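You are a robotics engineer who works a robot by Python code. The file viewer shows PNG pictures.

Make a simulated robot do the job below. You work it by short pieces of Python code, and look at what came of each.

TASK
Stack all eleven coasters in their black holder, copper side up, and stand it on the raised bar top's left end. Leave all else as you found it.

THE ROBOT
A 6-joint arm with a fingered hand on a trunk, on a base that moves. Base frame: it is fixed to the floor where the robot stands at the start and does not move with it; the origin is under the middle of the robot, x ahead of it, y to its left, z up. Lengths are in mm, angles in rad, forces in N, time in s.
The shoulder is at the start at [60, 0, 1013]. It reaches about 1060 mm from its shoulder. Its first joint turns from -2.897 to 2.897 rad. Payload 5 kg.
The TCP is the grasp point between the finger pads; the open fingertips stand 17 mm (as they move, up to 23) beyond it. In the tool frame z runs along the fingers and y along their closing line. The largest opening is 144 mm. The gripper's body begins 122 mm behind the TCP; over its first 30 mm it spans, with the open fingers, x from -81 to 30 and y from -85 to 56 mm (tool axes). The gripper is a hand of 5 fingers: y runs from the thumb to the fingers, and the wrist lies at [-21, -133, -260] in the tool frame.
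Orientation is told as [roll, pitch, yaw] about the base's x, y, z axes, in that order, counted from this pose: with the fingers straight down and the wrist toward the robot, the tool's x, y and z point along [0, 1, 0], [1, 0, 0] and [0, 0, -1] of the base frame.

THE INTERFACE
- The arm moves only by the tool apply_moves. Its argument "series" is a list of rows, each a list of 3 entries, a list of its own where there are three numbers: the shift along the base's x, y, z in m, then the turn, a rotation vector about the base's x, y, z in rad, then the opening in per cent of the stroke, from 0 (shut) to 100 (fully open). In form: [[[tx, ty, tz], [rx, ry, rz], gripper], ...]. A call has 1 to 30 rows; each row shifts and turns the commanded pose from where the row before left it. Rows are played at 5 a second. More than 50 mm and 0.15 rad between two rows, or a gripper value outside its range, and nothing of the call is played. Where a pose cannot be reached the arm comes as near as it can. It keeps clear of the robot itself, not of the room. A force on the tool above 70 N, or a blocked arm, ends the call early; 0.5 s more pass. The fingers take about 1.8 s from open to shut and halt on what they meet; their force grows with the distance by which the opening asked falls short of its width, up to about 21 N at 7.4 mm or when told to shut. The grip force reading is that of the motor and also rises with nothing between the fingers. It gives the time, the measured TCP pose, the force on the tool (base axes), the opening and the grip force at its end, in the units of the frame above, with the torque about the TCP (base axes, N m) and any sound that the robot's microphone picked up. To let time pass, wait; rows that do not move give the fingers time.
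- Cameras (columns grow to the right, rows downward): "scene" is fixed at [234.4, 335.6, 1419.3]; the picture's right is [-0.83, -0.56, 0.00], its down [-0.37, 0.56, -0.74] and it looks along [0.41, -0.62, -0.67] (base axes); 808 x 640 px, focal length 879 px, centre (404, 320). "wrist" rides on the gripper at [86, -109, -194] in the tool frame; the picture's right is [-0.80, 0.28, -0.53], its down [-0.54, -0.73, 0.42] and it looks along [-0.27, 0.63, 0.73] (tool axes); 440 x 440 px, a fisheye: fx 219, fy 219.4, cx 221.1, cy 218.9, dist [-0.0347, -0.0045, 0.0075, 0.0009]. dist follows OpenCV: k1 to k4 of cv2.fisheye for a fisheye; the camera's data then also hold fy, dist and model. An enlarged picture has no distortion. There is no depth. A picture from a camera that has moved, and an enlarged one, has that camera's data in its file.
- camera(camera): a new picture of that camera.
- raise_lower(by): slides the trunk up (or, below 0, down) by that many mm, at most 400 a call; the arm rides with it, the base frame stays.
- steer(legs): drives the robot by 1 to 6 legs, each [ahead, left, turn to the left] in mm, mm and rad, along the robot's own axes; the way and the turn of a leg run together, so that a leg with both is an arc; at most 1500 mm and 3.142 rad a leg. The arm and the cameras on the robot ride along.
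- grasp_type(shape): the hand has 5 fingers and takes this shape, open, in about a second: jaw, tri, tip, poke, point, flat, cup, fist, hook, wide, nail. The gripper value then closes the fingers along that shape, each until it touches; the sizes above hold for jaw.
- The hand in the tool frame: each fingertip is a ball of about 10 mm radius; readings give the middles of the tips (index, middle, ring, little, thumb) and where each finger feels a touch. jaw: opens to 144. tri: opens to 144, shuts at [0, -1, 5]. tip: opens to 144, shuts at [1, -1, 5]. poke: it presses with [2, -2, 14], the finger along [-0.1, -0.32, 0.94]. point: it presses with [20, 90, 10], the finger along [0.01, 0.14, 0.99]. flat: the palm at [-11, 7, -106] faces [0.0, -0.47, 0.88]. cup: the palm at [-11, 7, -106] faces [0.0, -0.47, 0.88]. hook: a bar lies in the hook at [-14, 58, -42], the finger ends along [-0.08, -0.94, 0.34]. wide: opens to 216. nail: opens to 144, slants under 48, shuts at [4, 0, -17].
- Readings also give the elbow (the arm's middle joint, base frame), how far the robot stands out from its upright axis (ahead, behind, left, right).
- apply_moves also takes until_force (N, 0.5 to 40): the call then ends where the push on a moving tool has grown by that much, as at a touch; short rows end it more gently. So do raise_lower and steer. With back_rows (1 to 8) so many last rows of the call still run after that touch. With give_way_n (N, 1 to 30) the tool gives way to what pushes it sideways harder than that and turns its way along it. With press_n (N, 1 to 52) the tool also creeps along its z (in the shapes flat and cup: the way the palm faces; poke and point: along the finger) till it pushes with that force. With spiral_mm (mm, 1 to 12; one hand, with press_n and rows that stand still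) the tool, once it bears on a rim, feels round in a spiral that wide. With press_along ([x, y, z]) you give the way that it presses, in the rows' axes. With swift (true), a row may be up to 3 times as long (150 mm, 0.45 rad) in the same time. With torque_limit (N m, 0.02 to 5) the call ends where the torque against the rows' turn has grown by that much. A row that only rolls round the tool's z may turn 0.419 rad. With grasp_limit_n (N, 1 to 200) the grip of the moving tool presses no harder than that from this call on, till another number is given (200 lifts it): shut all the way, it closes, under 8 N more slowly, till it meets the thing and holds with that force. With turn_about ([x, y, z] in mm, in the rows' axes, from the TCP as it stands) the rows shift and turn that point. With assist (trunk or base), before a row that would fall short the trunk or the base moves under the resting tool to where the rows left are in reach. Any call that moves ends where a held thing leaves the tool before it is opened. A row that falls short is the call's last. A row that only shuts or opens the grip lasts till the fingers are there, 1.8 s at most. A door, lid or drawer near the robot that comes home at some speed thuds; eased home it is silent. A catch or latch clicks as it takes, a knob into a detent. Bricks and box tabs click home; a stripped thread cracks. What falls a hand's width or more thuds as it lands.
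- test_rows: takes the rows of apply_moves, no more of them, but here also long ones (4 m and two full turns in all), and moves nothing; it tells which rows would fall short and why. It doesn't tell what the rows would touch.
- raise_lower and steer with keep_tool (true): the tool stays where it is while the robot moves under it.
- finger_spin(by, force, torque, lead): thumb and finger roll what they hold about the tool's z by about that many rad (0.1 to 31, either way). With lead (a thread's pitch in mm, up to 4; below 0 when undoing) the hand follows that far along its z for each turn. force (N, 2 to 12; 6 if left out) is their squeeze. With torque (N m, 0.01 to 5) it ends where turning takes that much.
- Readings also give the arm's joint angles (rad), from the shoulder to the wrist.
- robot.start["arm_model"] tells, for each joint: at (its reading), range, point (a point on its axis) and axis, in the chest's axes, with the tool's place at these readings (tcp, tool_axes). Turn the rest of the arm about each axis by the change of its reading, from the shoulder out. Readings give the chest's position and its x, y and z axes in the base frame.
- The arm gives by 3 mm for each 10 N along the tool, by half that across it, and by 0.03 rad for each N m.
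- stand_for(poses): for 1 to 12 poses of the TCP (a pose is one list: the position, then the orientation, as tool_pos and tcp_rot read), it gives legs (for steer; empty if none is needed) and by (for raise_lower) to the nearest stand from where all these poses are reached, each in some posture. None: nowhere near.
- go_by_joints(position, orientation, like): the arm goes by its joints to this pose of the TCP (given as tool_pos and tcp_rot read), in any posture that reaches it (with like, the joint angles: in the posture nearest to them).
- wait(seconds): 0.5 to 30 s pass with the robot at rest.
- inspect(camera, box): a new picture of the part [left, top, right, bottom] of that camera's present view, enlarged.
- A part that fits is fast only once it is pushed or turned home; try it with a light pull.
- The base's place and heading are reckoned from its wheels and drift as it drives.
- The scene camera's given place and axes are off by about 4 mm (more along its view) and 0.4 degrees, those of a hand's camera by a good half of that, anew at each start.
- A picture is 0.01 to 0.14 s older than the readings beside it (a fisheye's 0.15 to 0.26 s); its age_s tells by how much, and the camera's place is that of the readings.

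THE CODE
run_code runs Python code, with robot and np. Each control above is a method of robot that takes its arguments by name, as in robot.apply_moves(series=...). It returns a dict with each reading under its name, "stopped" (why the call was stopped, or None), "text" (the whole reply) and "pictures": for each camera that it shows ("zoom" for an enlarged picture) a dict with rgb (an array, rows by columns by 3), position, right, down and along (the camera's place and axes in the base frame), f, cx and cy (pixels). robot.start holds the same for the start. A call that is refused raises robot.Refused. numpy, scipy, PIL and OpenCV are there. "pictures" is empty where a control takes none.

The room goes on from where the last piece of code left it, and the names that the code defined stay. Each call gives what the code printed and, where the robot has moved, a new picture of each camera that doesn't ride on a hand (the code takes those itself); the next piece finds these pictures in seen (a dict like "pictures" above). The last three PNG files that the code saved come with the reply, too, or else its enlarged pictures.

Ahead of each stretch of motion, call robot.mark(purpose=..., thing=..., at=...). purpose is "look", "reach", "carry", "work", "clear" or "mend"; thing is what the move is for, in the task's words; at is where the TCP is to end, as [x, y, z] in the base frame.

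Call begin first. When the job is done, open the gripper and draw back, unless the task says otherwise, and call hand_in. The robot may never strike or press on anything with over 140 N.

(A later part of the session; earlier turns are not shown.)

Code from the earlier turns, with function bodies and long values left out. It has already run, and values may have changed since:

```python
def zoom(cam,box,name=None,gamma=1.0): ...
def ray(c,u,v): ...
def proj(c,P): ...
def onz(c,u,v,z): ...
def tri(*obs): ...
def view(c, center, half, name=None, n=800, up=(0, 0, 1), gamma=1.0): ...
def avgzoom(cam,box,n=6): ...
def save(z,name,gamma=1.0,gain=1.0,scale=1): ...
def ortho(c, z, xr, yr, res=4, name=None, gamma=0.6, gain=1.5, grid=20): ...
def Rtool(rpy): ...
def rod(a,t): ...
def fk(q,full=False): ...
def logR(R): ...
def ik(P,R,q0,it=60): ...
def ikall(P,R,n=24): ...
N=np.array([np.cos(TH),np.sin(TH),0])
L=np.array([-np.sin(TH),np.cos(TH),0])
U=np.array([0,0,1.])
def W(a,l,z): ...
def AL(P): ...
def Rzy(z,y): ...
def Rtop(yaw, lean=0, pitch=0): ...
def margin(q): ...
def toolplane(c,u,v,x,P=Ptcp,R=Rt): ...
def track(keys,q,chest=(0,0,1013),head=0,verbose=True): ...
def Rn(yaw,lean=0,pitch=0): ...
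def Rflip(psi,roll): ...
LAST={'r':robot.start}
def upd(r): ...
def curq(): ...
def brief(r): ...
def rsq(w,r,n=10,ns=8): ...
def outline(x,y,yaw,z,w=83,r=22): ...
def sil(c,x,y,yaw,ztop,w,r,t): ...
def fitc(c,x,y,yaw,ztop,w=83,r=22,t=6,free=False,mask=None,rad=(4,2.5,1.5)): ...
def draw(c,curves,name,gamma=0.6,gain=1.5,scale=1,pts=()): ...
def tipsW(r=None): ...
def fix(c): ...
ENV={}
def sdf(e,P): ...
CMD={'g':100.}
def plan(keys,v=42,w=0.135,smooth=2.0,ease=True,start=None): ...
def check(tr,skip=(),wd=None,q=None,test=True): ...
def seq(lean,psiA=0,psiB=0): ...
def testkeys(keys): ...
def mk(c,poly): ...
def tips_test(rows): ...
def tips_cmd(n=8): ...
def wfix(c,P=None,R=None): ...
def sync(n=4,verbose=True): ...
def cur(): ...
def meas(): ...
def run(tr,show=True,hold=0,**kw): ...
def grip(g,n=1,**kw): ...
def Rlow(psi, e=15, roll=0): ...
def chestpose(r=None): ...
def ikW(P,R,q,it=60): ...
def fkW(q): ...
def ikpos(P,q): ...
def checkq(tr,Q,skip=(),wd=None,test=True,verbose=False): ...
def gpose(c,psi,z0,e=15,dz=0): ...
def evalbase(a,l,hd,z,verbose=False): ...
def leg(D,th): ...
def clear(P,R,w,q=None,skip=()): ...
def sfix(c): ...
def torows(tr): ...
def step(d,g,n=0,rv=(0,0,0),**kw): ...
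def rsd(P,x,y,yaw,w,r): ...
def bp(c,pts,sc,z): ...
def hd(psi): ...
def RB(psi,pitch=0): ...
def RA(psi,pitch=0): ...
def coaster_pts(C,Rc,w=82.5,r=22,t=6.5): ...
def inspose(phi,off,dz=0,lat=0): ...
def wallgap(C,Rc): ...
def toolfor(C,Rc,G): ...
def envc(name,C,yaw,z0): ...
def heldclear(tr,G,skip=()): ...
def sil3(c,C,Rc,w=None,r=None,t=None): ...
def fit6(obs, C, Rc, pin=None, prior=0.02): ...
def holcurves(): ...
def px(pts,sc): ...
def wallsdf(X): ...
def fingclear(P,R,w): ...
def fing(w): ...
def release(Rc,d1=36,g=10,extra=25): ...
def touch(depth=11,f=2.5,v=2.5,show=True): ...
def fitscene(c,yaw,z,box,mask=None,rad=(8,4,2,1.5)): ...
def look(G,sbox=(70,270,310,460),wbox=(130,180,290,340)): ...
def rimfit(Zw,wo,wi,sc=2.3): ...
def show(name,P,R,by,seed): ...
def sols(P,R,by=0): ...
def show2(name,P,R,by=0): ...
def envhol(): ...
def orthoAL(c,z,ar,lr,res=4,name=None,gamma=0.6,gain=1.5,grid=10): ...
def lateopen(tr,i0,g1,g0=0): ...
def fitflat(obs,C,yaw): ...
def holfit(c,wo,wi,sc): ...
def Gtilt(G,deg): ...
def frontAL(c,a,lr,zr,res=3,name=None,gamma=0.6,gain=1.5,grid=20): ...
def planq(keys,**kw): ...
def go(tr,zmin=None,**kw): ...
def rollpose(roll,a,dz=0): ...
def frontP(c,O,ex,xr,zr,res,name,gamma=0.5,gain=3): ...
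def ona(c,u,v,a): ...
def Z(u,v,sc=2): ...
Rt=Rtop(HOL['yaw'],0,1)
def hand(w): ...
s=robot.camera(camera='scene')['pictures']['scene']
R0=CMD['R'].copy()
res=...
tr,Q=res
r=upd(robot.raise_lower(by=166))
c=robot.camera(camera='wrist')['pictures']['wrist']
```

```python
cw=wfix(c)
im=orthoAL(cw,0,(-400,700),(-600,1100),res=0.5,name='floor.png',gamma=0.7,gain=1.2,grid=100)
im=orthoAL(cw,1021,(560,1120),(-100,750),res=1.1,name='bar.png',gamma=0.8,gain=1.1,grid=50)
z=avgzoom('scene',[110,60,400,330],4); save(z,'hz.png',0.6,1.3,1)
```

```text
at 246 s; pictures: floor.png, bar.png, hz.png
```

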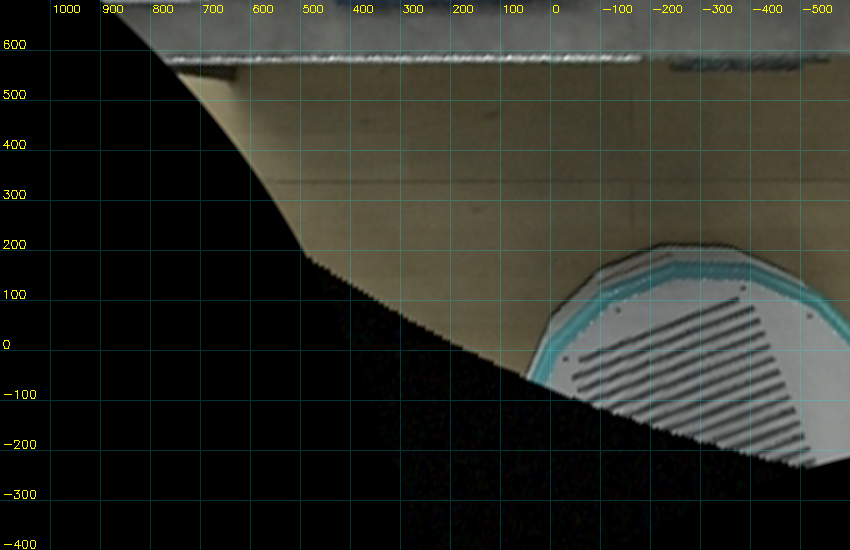

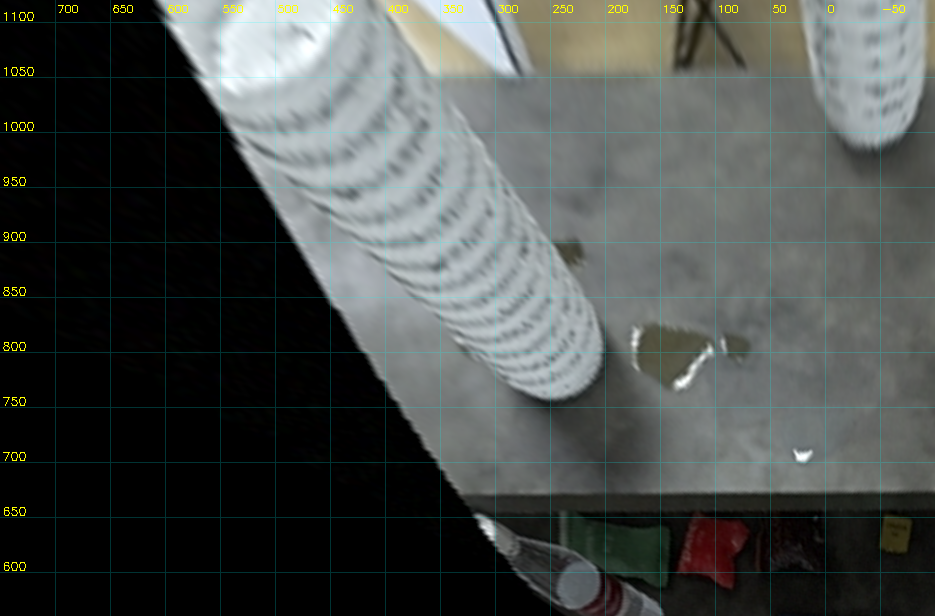

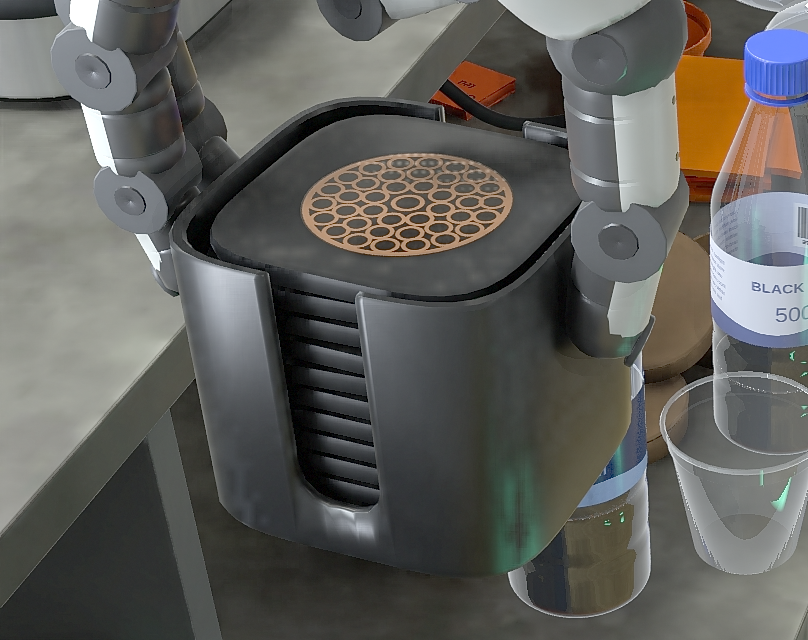

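```python
D=95*N+670*L
print(N,L,D)
try:
    print(leg(D,0))
except Exception as e:
    print('err',e)
th=np.arctan2(0.6227,0.7824)
print('own',D[0]*np.cos(th)+D[1]*np.sin(th), -D[0]*np.sin(th)+D[1]*np.cos(th))
for tgt in [(855,550,1086),(855,550,1135),(900,560,1086),(740,580,1086)]:
    P=W(*tgt)-D
    print(tgt, sols(P,Rt,0))
print(robot.test_rows(series=[[list((W(855,550,1132)-D-CMD['P'])/1000),[0,0,0],0],[[0,0,-0.046],[0,0,0],0]])['text'])
```

```text
[0.955 0.297 0.   ] [-0.297  0.955  0.   ] [-108.539  667.94     0.   ]
[-108.53888967935087, 667.940348704264, 0.0]
own 331.0213434643603 590.2117163959473
(855, 550, 1086) [array([ 0.155,  0.752,  1.067, -0.675,  0.921,  0.497])]
(855, 550, 1135) [array([ 0.155,  0.733,  0.979, -0.672,  1.038,  0.404])]
(900, 560, 1086) [array([ 0.155,  0.955,  0.719, -0.674,  1.08 ,  0.373])]
(740, 580, 1086) [array([ 0.061,  0.436,  1.565, -0.79 ,  0.783,  0.784]), array([ 0.062,  0.436,  1.565,  2.759, -0.784, -1.95 ])]
every row is in reach
fingertips at the last pose, as now bent (base frame): [[812.0, 138.0, 1081.0], [819.0, 113.0, 1081.0], [763.0, 74.0, 1179.0], [765.0, 58.0, 1186.0], [707.0, 99.0, 1081.0]]
at 246 s; pictures: scene
```

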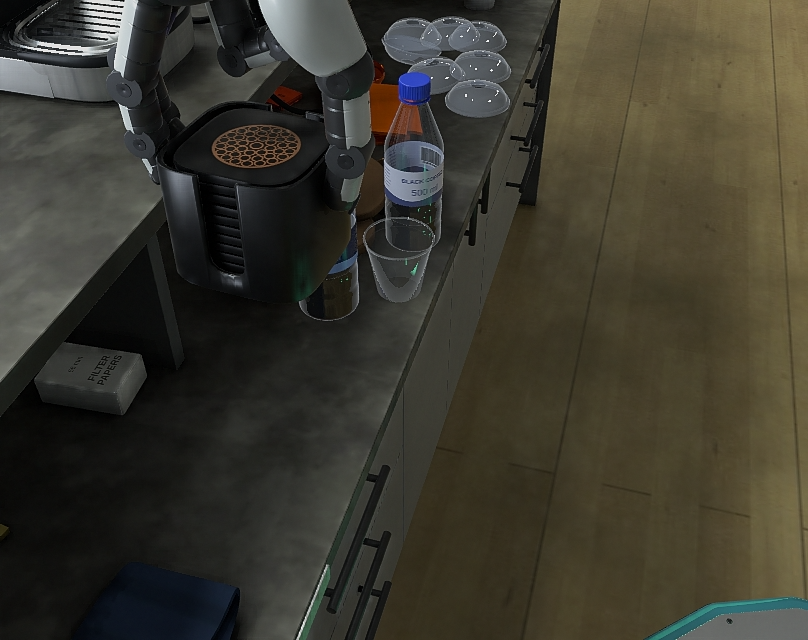

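```python
lg=leg(D,th); print(lg)
h0=np.arctan2(0.6227,0.7824)
r=upd(robot.steer(legs=[[float(lg[0]),float(lg[1]),0.0]])); print(r['text'])
ax=np.array(r['chest axes']) if 'chest axes' in r else None
print([k for k in r.keys()])
```

```text
[120.08309261524685, 679.0773312105237, 0.6722264226278167]
clock: 250.2
tool_pos: [232.9, 602.8, 1132.4]
tcp_rot: [0.006, -0.014, 0.245]
contact_force: [0.6, 0.3, -4.9]
ft_torque: [-0.03, 0.02, 0.0]
width: 89.8
finger_force: 20.6
shape: tri
fingertips: [[13.0, 56.0, 6.5], [-13.0, 56.1, 6.5], [-36.2, -6.5, -92.9], [-51.7, -8.5, -99.6], [-0.9, -56.9, 3.9]]
touch: [[11.7, 50.0, 4.6], [-13.0, 47.7, 6.1], -, -, [0.0, -48.0, 4.9]]
joint angles: [0.232, 0.031, 0.0, 1.979, -0.387, 0.569, 0.225]
elbow: [-249.8, 380.4, 1532.2]
trunk travel left (down, up): [-587.0, 3.0]
robot x, y, heading: [-338.9, 325.2, 0.67]
stands out: [711.0, 319.0, 319.0, 319.0]
chest position: [-339.1, 323.2, 1178.0]
chest axes: [[0.7829, 0.6222, -0.0011], [-0.6222, 0.7829, 0.0002], [0.001, 0.0005, 1.0]]
stops so far: 1, the hardest at 72 N
['stopped', 'text', 'clock', 'tool_pos', 'tcp_rot', 'contact_force', 'ft_torque', 'width', 'finger_force', 'shape', 'fingertips', 'touch', 'joint angles', 'elbow', 'trunk travel left (down, up)', 'robot x, y, heading', 'stands out', 'chest position', 'chest axes', 'stops so far', 'pictures']
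at 250 s; pictures: scene
```

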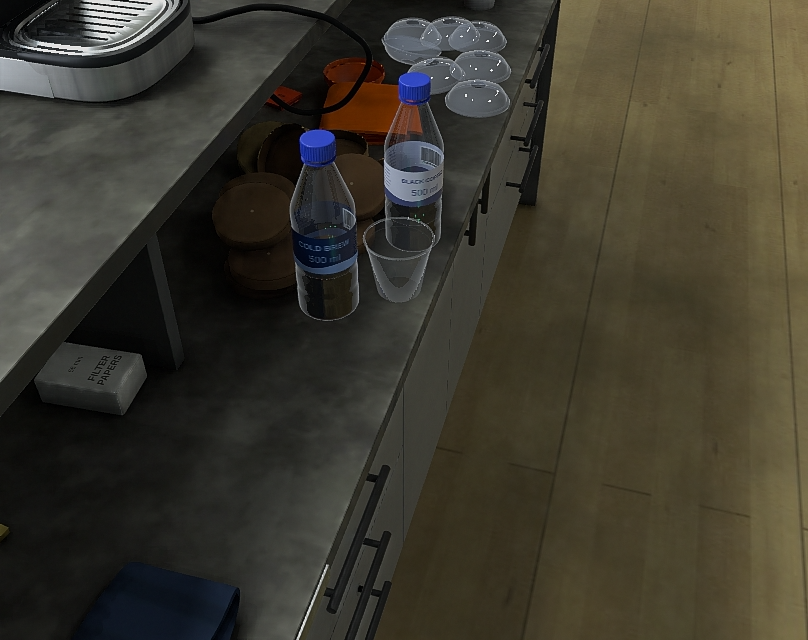

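```python
h1=np.arctan2(r['chest axes'][0][1],r['chest axes'][0][0]); print(h0,h1)
CMD['R']=rod(U,h1-h0)@CMD['R']; sync()
print(AL(CMD['P']), AL(np.array(r['chest position'])))
c=robot.camera(camera='wrist')['pictures']['wrist']
save(c,'w.png',0.7,1.2,2)
cw=wfix(c)
im=orthoAL(cw,1021,(560,1150),(50,850),res=1.2,name='bar.png',gamma=0.8,gain=1.1,grid=50)
im=orthoAL(cw,0,(-400,800),(-200,1500),res=0.5,name='floor.png',gamma=0.7,gain=1.2,grid=100)
```

```text
0.6722264226278167 0.671523862134744
sync: cmd [ 232.   602.5 1132.2] was off by [-330.3  606.    -0.2] reading [232.9, 602.8, 1132.4] tips [[13.0, 56.1, 6.0], [0.1, -57.0, 4.0]]
[ 400.6  506.2 1132.2] [-227.6  409.4 1178. ]
at 250 s; pictures: scene, w.png, bar.png, floor.png
```

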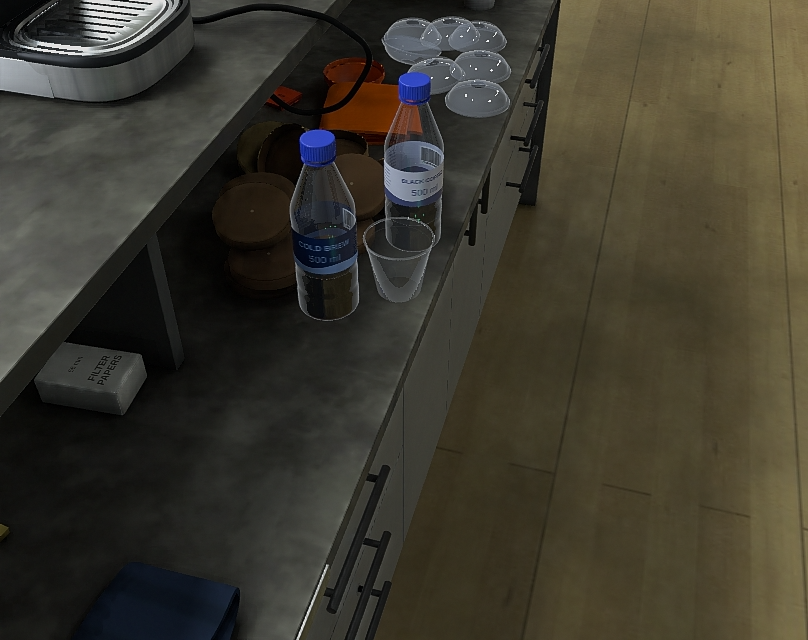

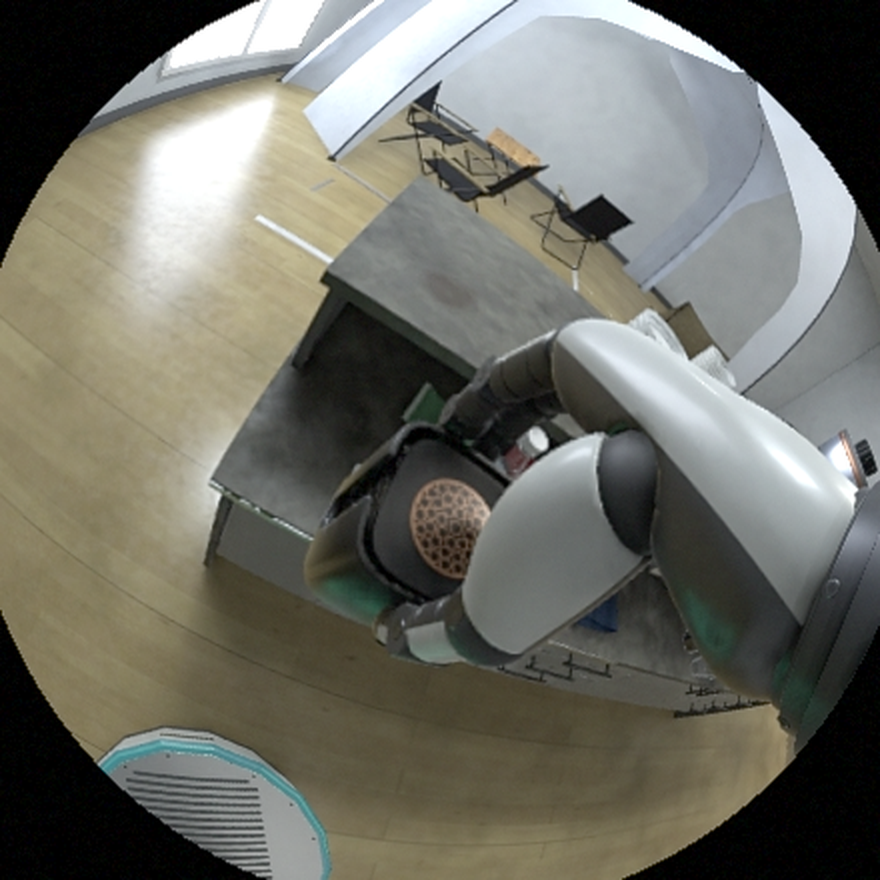

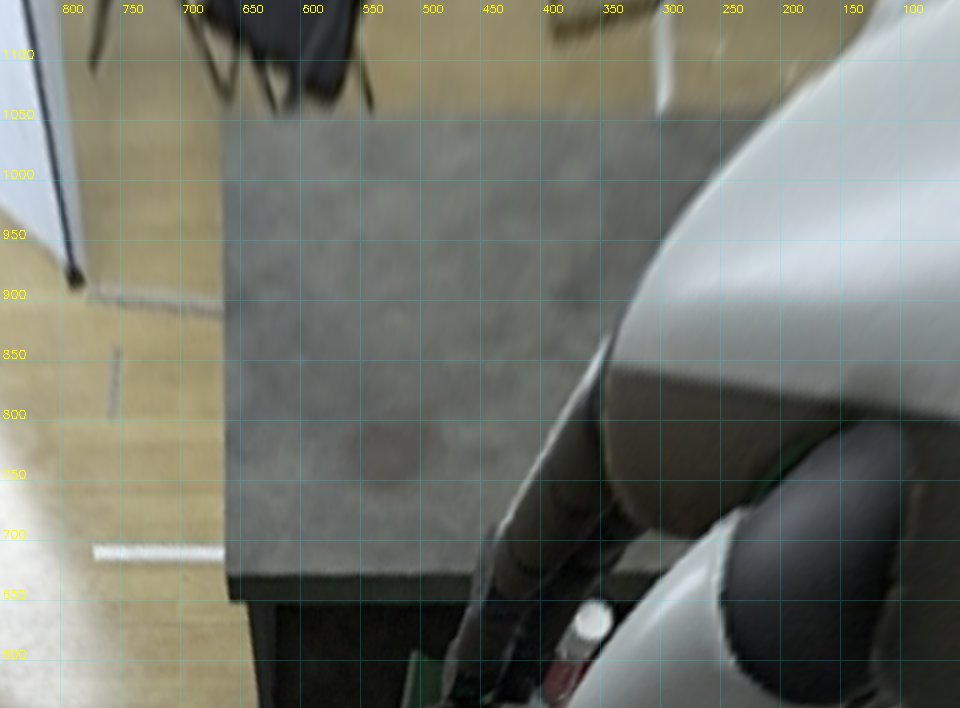

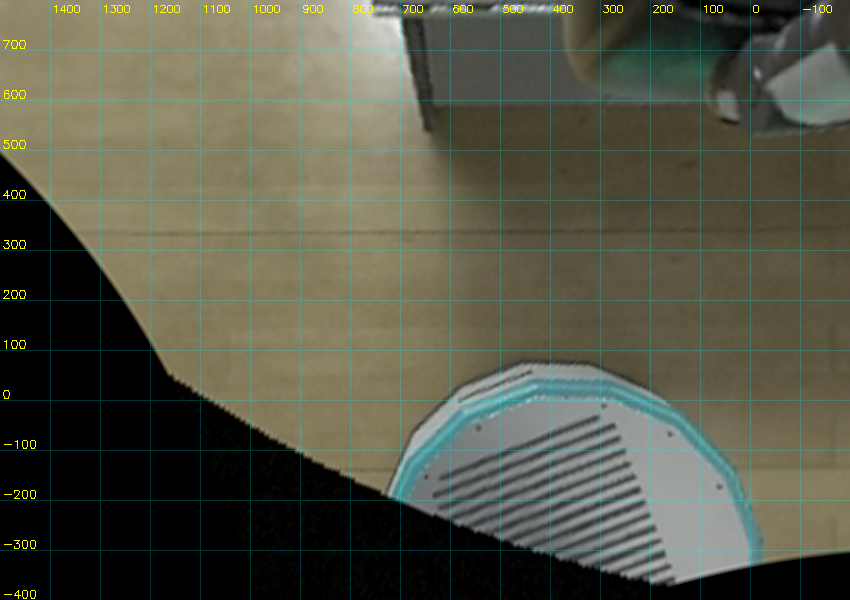

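```python
D=280*N+62*L
own=[float(D[0]*np.cos(h1)+D[1]*np.sin(h1)), float(-D[0]*np.sin(h1)+D[1]*np.cos(h1)),0.0]
print(own, 'expected TCP',AL(CMD['P']+D),'base',AL(np.array(r['chest position'])+D))
assert 270<own[0]<295 and -60<own[1]<-30
robot.mark(purpose='carry',thing='black holder',at=[float(x) for x in W(868,572,1086)])
r=upd(robot.steer(legs=[own])); print(r['text'])
h2=np.arctan2(r['chest axes'][0][1],r['chest axes'][0][0]); print(h1,h2)
CMD['R']=rod(U,h2-h1)@CMD['R']; sync()
print(AL(CMD['P']), AL(np.array(r['chest position'])))
c=robot.camera(camera='wrist')['pictures']['wrist']
save(c,'w.png',0.7,1.2,2)
cw=wfix(c)
im=orthoAL(cw,1021,(560,1150),(250,850),res=1.4,name='bar.png',gamma=0.8,gain=1.1,grid=50)
z=avgzoom('wrist',[150,190,290,330],3); save(z,'wz.png',0.6,1.3,1.6)
```

```text
[283.48995432722876, -43.3295025997962, 0.0] expected TCP [ 680.6  568.2 1132.2] base [  52.4  471.4 1178. ]
clock: 252.4
tool_pos: [480.1, 748.9, 1131.3]
tcp_rot: [0.005, -0.014, 0.248]
contact_force: [-0.1, 0.4, -5.6]
ft_torque: [-0.02, 0.02, -0.01]
width: 89.8
finger_force: 20.8
shape: tri
fingertips: [[13.0, 56.0, 6.5], [-13.0, 56.1, 6.5], [-36.2, -6.5, -92.9], [-51.7, -8.5, -99.6], [-0.9, -56.9, 3.9]]
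touch: [[11.8, 48.0, 5.4], [-13.6, 48.0, 5.9], -, -, [0.0, -47.8, 4.6]]
joint angles: [0.232, 0.031, 0.0, 1.979, -0.387, 0.569, 0.225]
elbow: [2.0, 526.4, 1530.7]
trunk travel left (down, up): [-587.0, 3.0]
robot x, y, heading: [-91.5, 470.3, 0.67]
stands out: [711.0, 319.0, 319.0, 319.0]
chest position: [-91.1, 467.0, 1178.5]
chest axes: [[0.7823, 0.6229, -0.0012], [-0.6229, 0.7823, 0.0], [0.0009, 0.0008, 1.0]]
stops so far: 1, the hardest at 72 N
0.671523862134744 0.6724451832670323
sync: cmd [ 480.   747.1 1132. ] was off by [248.  144.6  -0.2] reading [480.1, 748.9, 1131.3] tips [[13.1, 56.1, 6.0], [0.1, -57.0, 3.8]]
[ 680.4  570.5 1132. ] [  51.9  473.  1178.5]
at 252 s; pictures: scene, w.png, bar.png, wz.png
```

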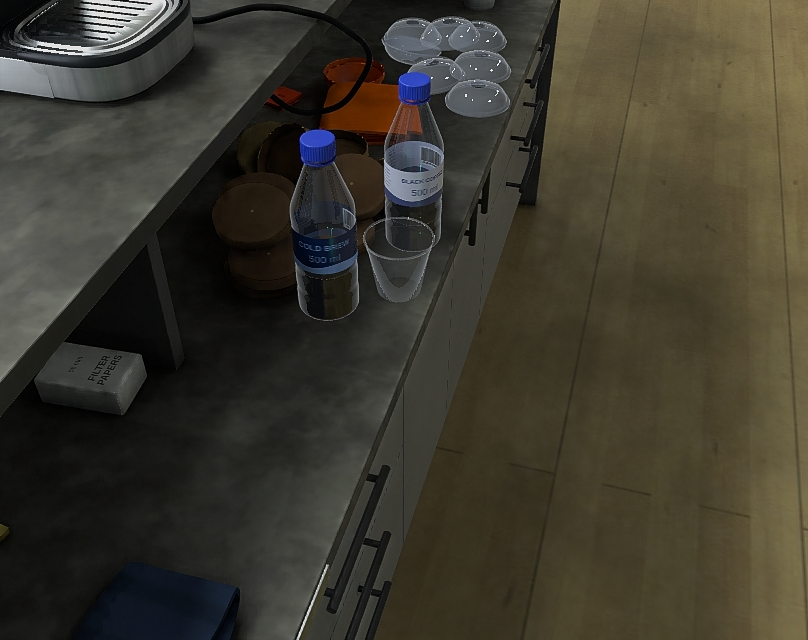

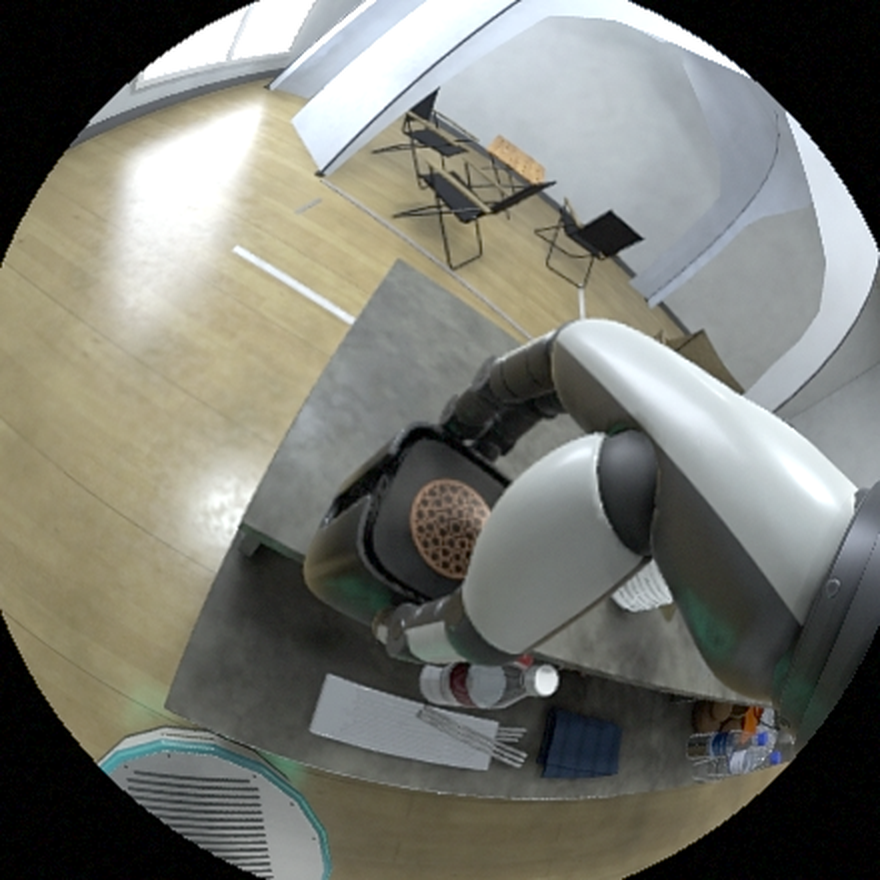

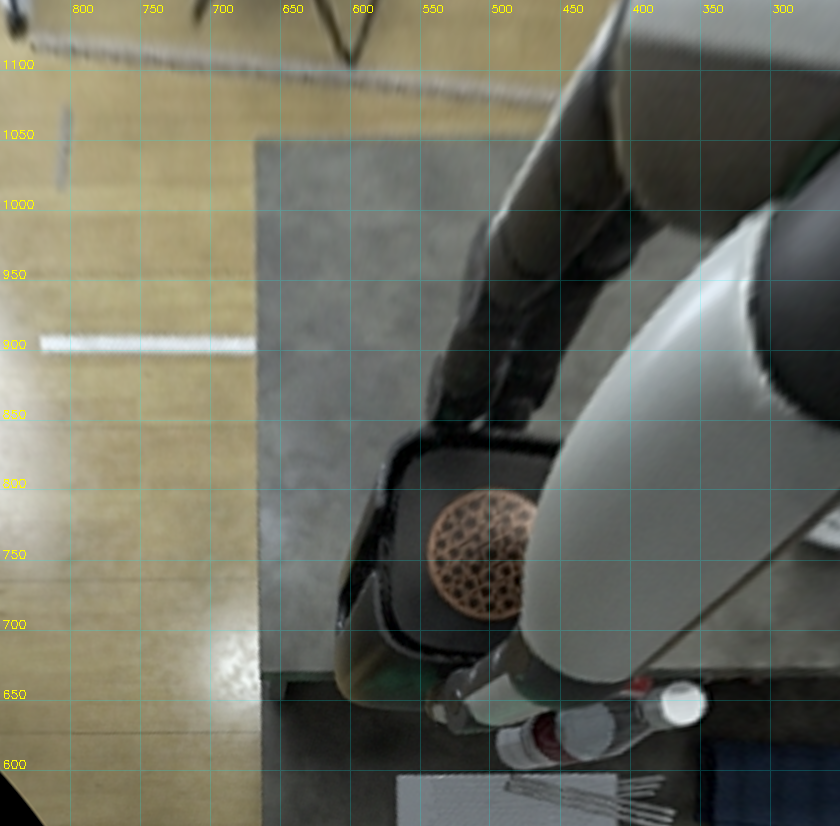

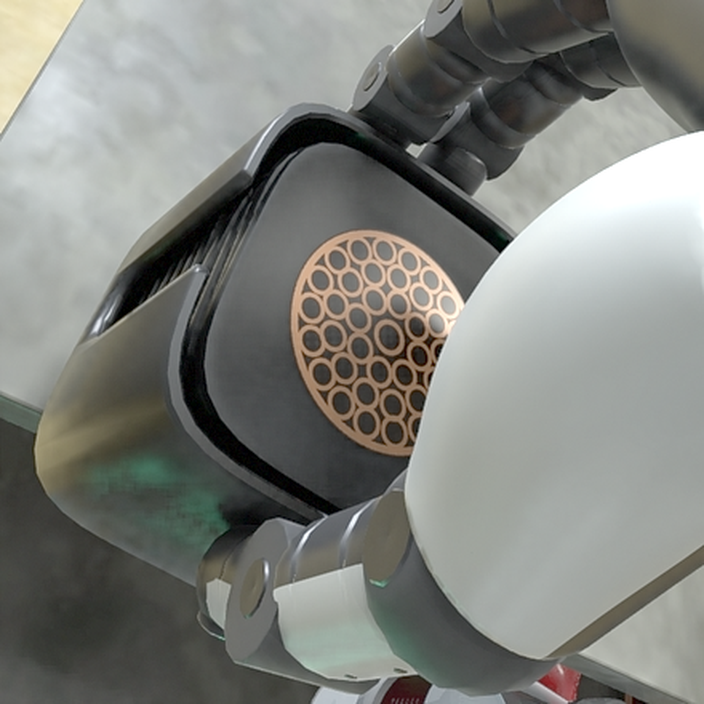

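```python
Rp=CMD['R'].copy()
tr=plan([(W(790,572,1126),Rp,0,32),(W(850,572,1110),Rp,0,22),(W(862,572,1098),Rp,0,12)])
for t in tr: print(np.round(AL(t[0]),1))
rows=torows(tr)
print(robot.test_rows(series=rows+[[[0,0,-0.022],[0,0,0],0]])['text'])
r=go(tr,zmin=1096,hold=2)
c=robot.camera(camera='wrist')['pictures']['wrist']
save(c,'w.png',0.7,1.2,2)
cw=wfix(c)
im=orthoAL(cw,1021,(600,1150),(300,800),res=1.4,name='bar.png',gamma=0.8,gain=1.1,grid=50)
```

```text
[ 680.4  570.5 1132. ]
[ 688.   570.6 1131.6]
[ 711.4  571.  1130.3]
[ 741.6  571.4 1128.7]
[ 772.7  571.8 1126.7]
[ 798.1  572.  1123.3]
[ 818.9  572.  1118.3]
[ 839.1  572.  1112.5]
[ 853.1  572.  1105.9]
[ 860.  572. 1100.]
[ 862.  572. 1098.]
every row is in reach
fingertips at the last pose, as now bent (base frame): [[704.0, 829.0, 1071.0], [711.0, 804.0, 1071.0], [655.0, 765.0, 1169.0], [657.0, 749.0, 1176.0], [598.0, 788.0, 1071.0]]
  stopped None
  clock 255.1
  tool_pos [651.9, 802.2, 1098.4]
  tcp_rot [0.004, -0.014, 0.248]
  contact_force [0.0, -1.2, -6.3]
  ft_torque [-0.03, 0.03, -0.01]
  width 89.8
  finger_force 21.1
  fingertips [[13.2, 54.7, 5.8], [-11.6, 56.3, 5.7], [-36.2, -6.5, -92.9], [-51.7, -8.5, -99.6], [-1.2, -57.2, 4.2]]
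  joint angles [0.271, 0.546, 0.0, 1.37, -0.337, 0.668, 0.093]
  chest position [-89.1, 468.0, 1178.4]
  mean force [0.38, 0.23, -5.89]
  touch [[13.1, 48.2, 4.9], [-12.1, 49.6, 5.5], None, None, [-0.6, -49.2, 3.6]]
  joints allow a turn about the tool's z of [1.396, -1.396]
  stops so far 1, the hardest at 72 N
  AL [ 861.   572.1 1098.4]
  meas-cmd [-1.  -0.3  0.4] [0.003 0.004 0.001]
at 255 s; pictures: scene, w.png, bar.png
```

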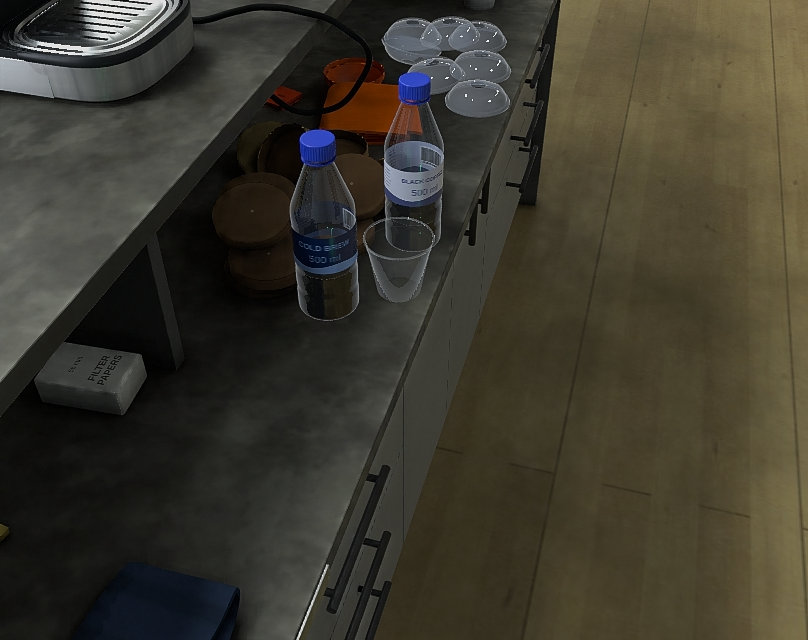

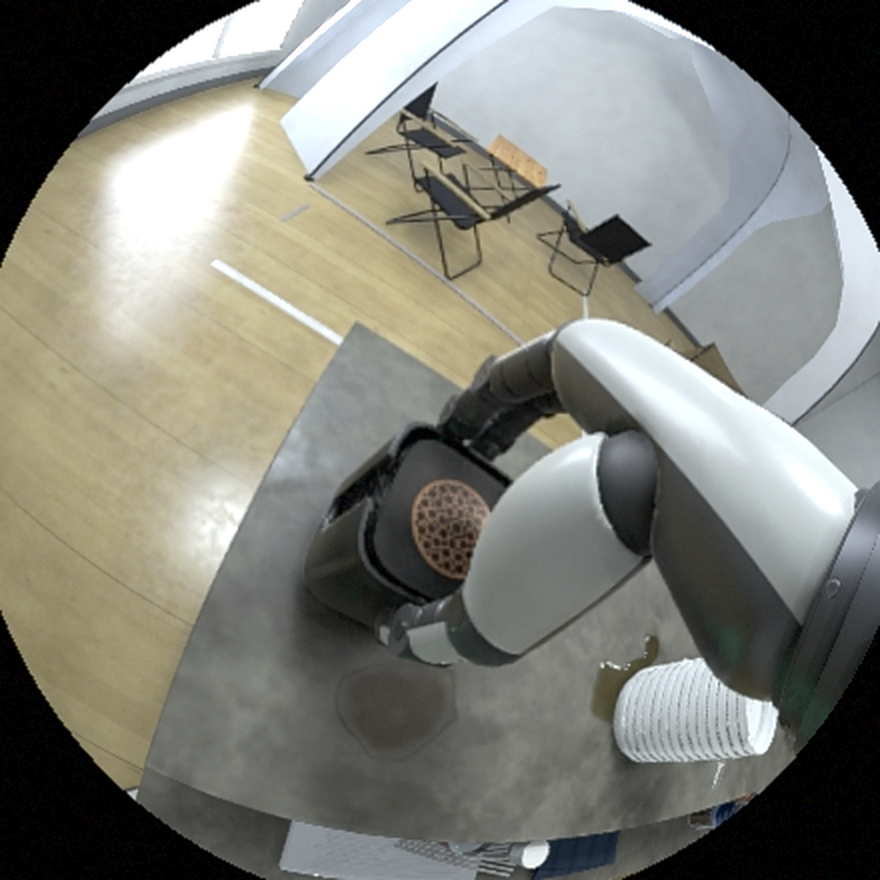

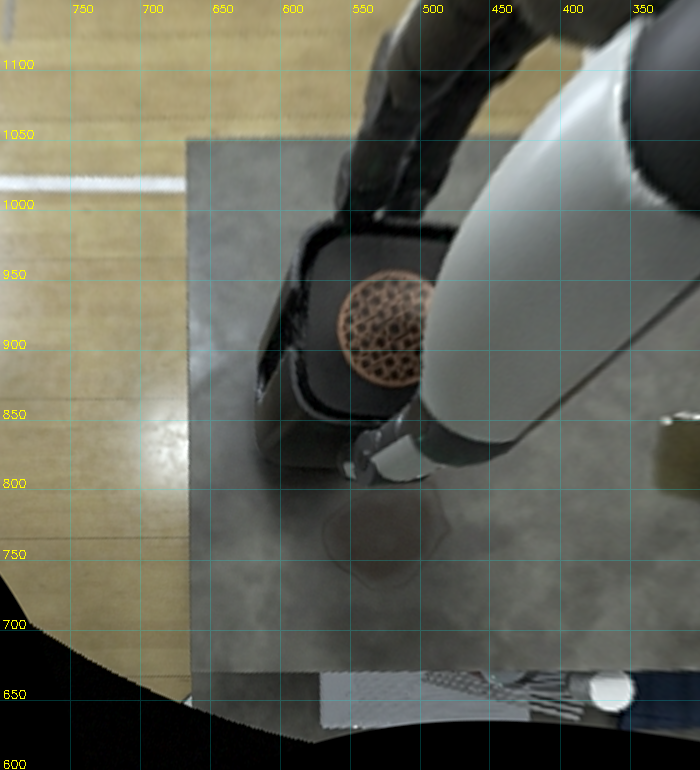

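```python
rows=[]
for i in range(8):
    d=-2.5*U+(3.0*N if i<3 else 0*N)
    rows.append([[float(x) for x in d/1000],[0,0,0],0])
r=upd(robot.apply_moves(series=rows,until_force=4.0)); print(r['text'])
sync()
print(AL(CMD['P']))
c=robot.camera(camera='wrist')['pictures']['wrist']
z=avgzoom('wrist',[150,190,290,330],3); save(z,'wz.png',0.6,1.3,1.6)
```

```text
clock: 257.1
tool_pos: [663.6, 805.4, 1086.7]
tcp_rot: [0.003, -0.012, 0.248]
contact_force: [-0.7, -0.1, -3.5]
ft_torque: [-0.02, 0.02, 0.0]
width: 90.2
finger_force: 21.3
shape: tri
fingertips: [[13.2, 54.7, 5.8], [-11.6, 56.3, 5.7], [-36.2, -6.5, -92.9], [-51.7, -8.5, -99.6], [1.8, -56.8, 5.0]]
touch: [[13.0, 47.6, 5.3], [-12.7, 47.8, 4.8], -, -, [1.0, -48.6, 4.9]]
joint angles: [0.272, 0.588, 0.0, 1.335, -0.339, 0.661, 0.096]
elbow: [167.9, 593.5, 1451.8]
joints allow a turn about the tool's z of: [1.222, -1.222]
trunk travel left (down, up): [-587.0, 3.0]
robot x, y, heading: [-91.5, 470.3, 0.67]
stands out: [890.0, 319.0, 319.0, 319.0]
chest position: [-89.2, 468.0, 1178.4]
chest axes: [[0.7823, 0.6229, -0.0018], [-0.6229, 0.7823, 0.0002], [0.0015, 0.001, 1.0]]
stops so far: 1, the hardest at 72 N
stopped in row 8: the force on the tool changed by as much as was asked; the commanded pose now lies on the row's line, as far along as the tool got
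sync: cmd [ 661.7  805.1 1085.9] was off by [  8.8   2.6 -12.1] reading [663.6, 805.4, 1086.7] tips [[13.1, 55.1, 6.1], [1.1, -57.0, 4.9]]
[ 871.2  571.9 1085.9]
at 257 s; pictures: scene, wz.png
```

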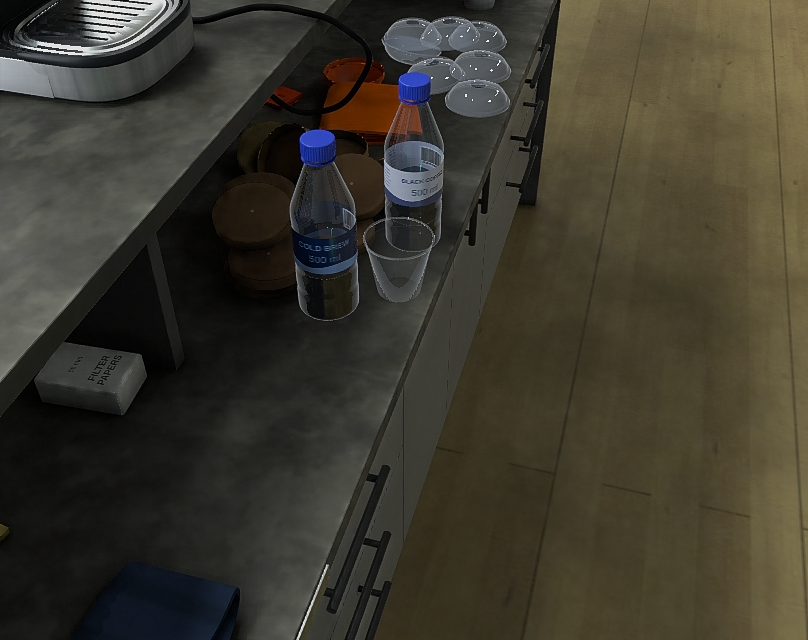

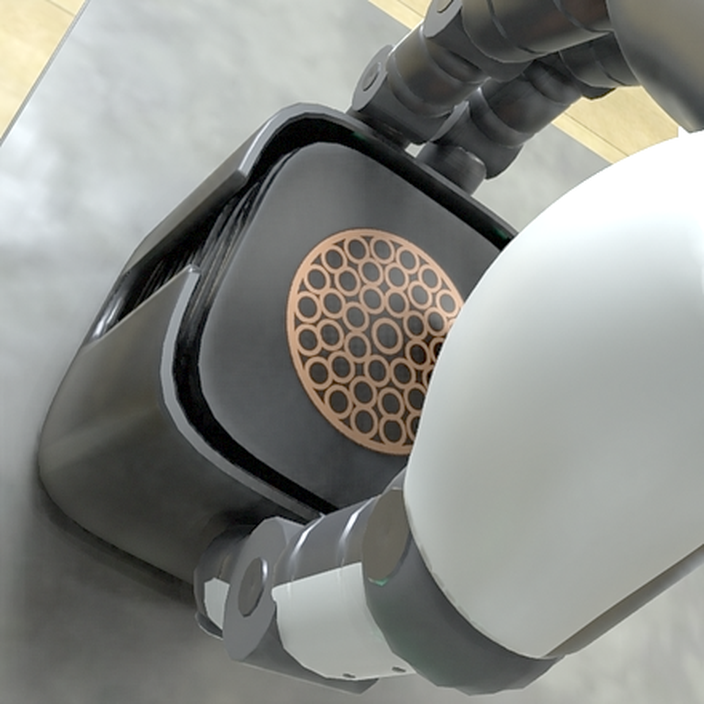

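```python
r=upd(robot.apply_moves(series=[[[0,0,-0.0012],[0,0,0],0],[[0,0,0],[0,0,0],0],[[0,0,0],[0,0,0],0]])); print(r['contact_force'],r.get('mean force'),r['tool_pos'])
CMD['P']=CMD['P']-1.2*U
fz=(r.get('mean force') or r['contact_force'])[2]
if fz>-2.5:
    robot.mark(purpose='clear',thing='black holder',at=[float(x) for x in W(640,560,1190)])
    r=upd(robot.apply_moves(series=[[[0,0,0],[0,0,0],84]])); CMD['g']=84.0
    print(r['text'])
z=avgzoom('wrist',[150,190,290,330],3); save(z,'wz.png',0.6,1.3,1.6)
```

```text
[0.3, 0.0, -3.5] [-0.53, 0.81, -2.85] [663.2, 804.2, 1085.4]
at 258 s; pictures: scene, wz.png
```

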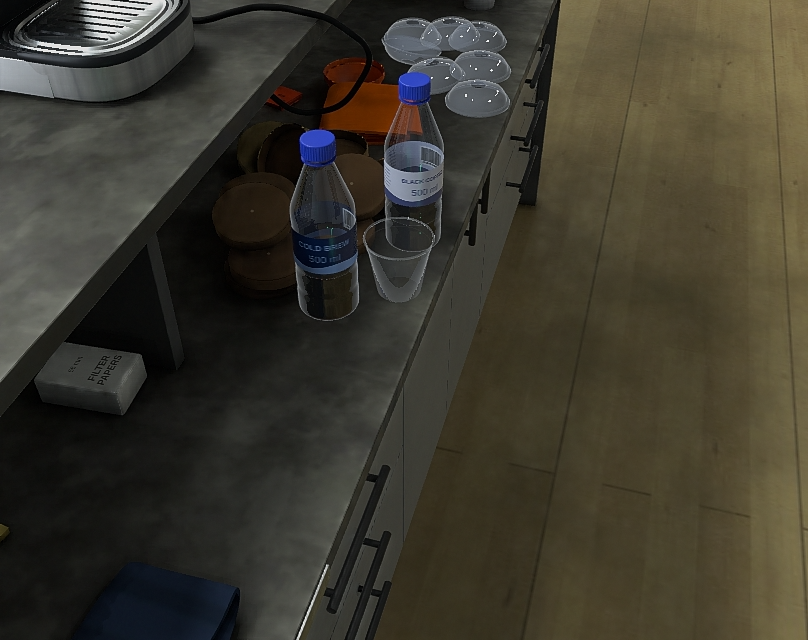

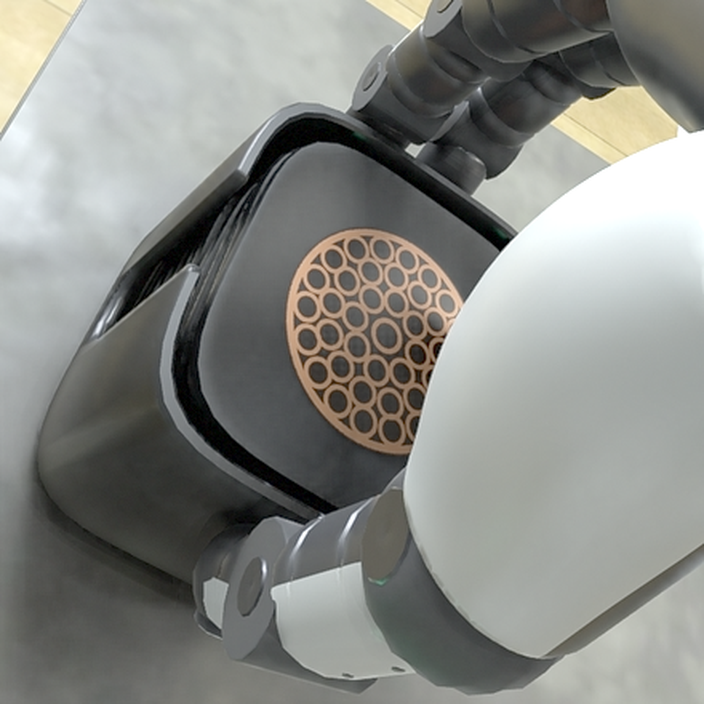

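```python
robot.mark(purpose='clear',thing='black holder',at=[float(x) for x in W(640,560,1190)])
r=upd(robot.apply_moves(series=[[[0,0,-0.001],[0,0,0],0],[[0,0,0],[0,0,0],84]])); CMD['g']=84.0
CMD['P']=CMD['P']-1.0*U
print(r['text'])
z=avgzoom('wrist',[130,170,310,350],3); save(z,'wz.png',0.6,1.3,1.6)
```

```text
clock: 259.7
tool_pos: [662.6, 803.9, 1082.3]
tcp_rot: [0.004, -0.012, 0.247]
contact_force: [-0.3, 0.0, 0.3]
ft_torque: [0.0, 0.01, 0.04]
width: 122.3
finger_force: 0.1
shape: tri
fingertips: [[11.9, 70.7, 5.9], [-12.1, 69.7, 6.4], [-35.2, -9.7, -80.5], [-52.1, -11.6, -88.9], [-0.2, -72.3, 4.7]]
joint angles: [0.272, 0.59, 0.0, 1.342, -0.335, 0.651, 0.101]
elbow: [165.3, 597.1, 1447.9]
joints allow a turn about the tool's z of: [1.222, -1.222]
trunk travel left (down, up): [-587.0, 3.0]
robot x, y, heading: [-91.5, 470.3, 0.67]
stands out: [894.0, 319.0, 319.0, 319.0]
chest position: [-89.5, 467.8, 1178.4]
chest axes: [[0.7823, 0.6229, -0.0015], [-0.6229, 0.7823, 0.0001], [0.0013, 0.0008, 1.0]]
stops so far: 1, the hardest at 72 N
at 260 s; pictures: scene, wz.png
```

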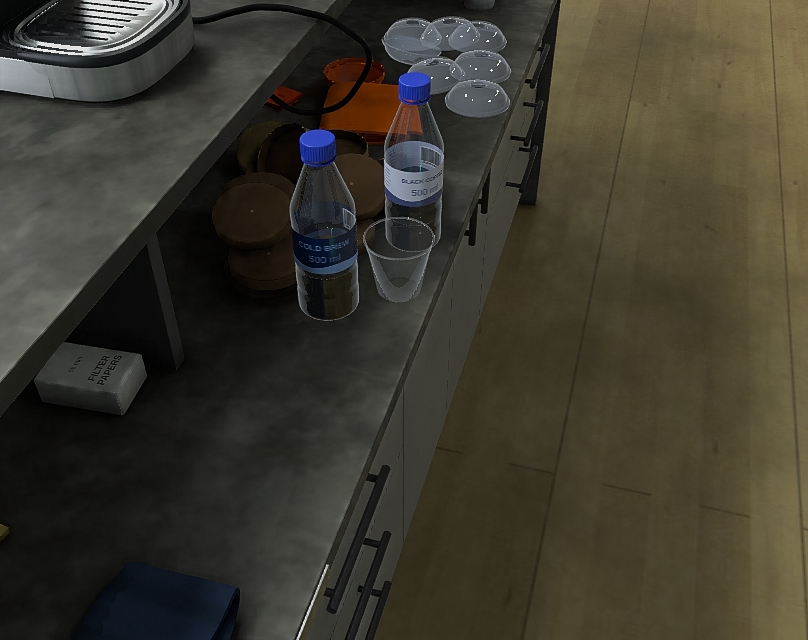

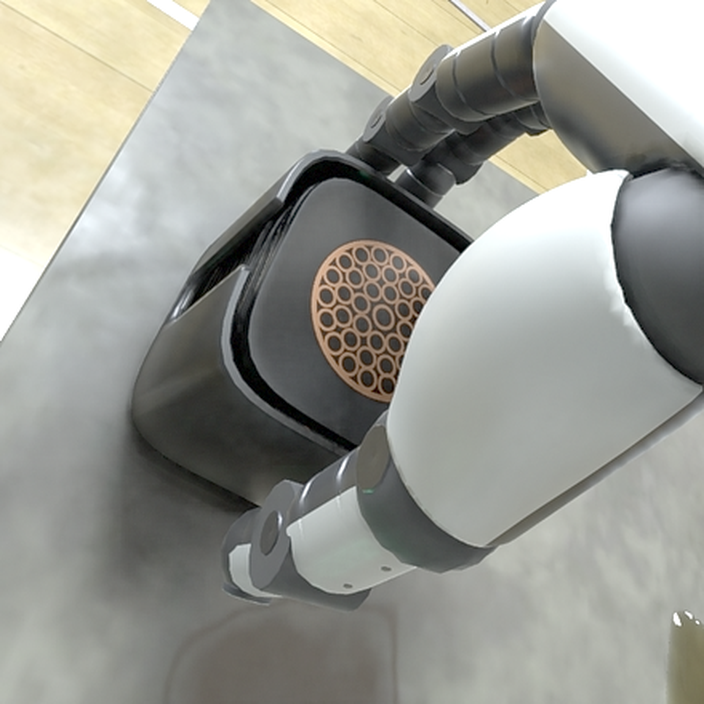

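```python
sync()
a0,l0,z0=AL(CMD['P'])
Rp=CMD['R'].copy()
tr=plan([(W(a0,l0,1140),Rp,84,20),(W(a0-12,l0,1168),Rp,90,26),(W(a0-70,l0,1186),Rp,100,38),(W(640,560,1190),Rp,100,38)])
for t in tr: print(np.round(AL(t[0]),1),round(float(t[2]),1))
bad=[t for t in tr if AL(t[0])[2]<1132 and abs(AL(t[0])[0]-a0)>3]
assert not bad
r=go(tr,zmin=1078,hold=2)
c=robot.camera(camera='wrist')['pictures']['wrist']
save(c,'w.png',0.7,1.2,2)
cw=wfix(c)
im=orthoAL(cw,1021,(600,1150),(300,800),res=1.4,name='bar.png',gamma=0.8,gain=1.1,grid=50)
uv=proj(cw,W(873,574,1065)); print(uv)
u,v=np.ravel(uv)[:2]
z=avgzoom('wrist',[int(u-50),int(v-50),int(u+50),int(v+50)],4); save(z,'wz.png',0.6,1.3,1.8)
```

```text
sync: cmd [ 661.7  805.1 1083.7] was off by [ 0.  0. -0.] reading [662.6, 803.9, 1082.3] tips [[12.1, 71.1, 6.2], [-0.0, -72.0, 4.7]]
[ 871.2  571.9 1083.7] 84.0
[ 871.2  571.9 1088.9] 84.0
[ 871.2  571.9 1103.9] 84.0
[ 871.1  571.9 1123.7] 84.0
[ 868.   571.9 1143.6] 85.6
[ 854.3  571.9 1163.7] 89.9
[ 825.6  571.8 1178.1] 95.6
[ 788.9  570.7 1185.1] 99.3
[ 751.5  568.2 1187.2] 100.0
[ 715.9  565.6 1188.1] 100.0
[ 678.4  562.8 1189. ] 100.0
[ 649.8  560.7 1189.8] 100.0
[ 640.  560. 1190.] 100.0
  stopped None
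  clock 262.6
  tool_pos [444.7, 725.5, 1189.6]
  tcp_rot [0.005, -0.016, 0.248]
  contact_force [-0.3, 0.3, 0.1]
  ft_torque [0.03, -0.03, -0.01]
  width 140.1
  finger_force 0.1
  fingertips [[11.3, 82.1, 4.7], [-12.1, 82.1, 5.6], [-34.6, -9.8, -77.4], [-52.1, -11.6, -88.9], [0.2, -82.8, 2.3]]
  joint angles [0.243, -0.131, 0.0, 2.009, -0.372, 0.716, 0.117]
  chest position [-91.0, 467.4, 1177.4]
  mean force [-0.52, -0.17, -0.39]
  joints allow a turn about the tool's z of [2.443, -2.094]
  stops so far 1, the hardest at 72 N
  AL [ 640.3  560.4 1189.6]
  meas-cmd [ 0.2  0.5 -0.4] [0.004 0.003 0.001]
[[207.99  182.933]]
at 263 s; pictures: scene, w.png, bar.png, wz.png
```

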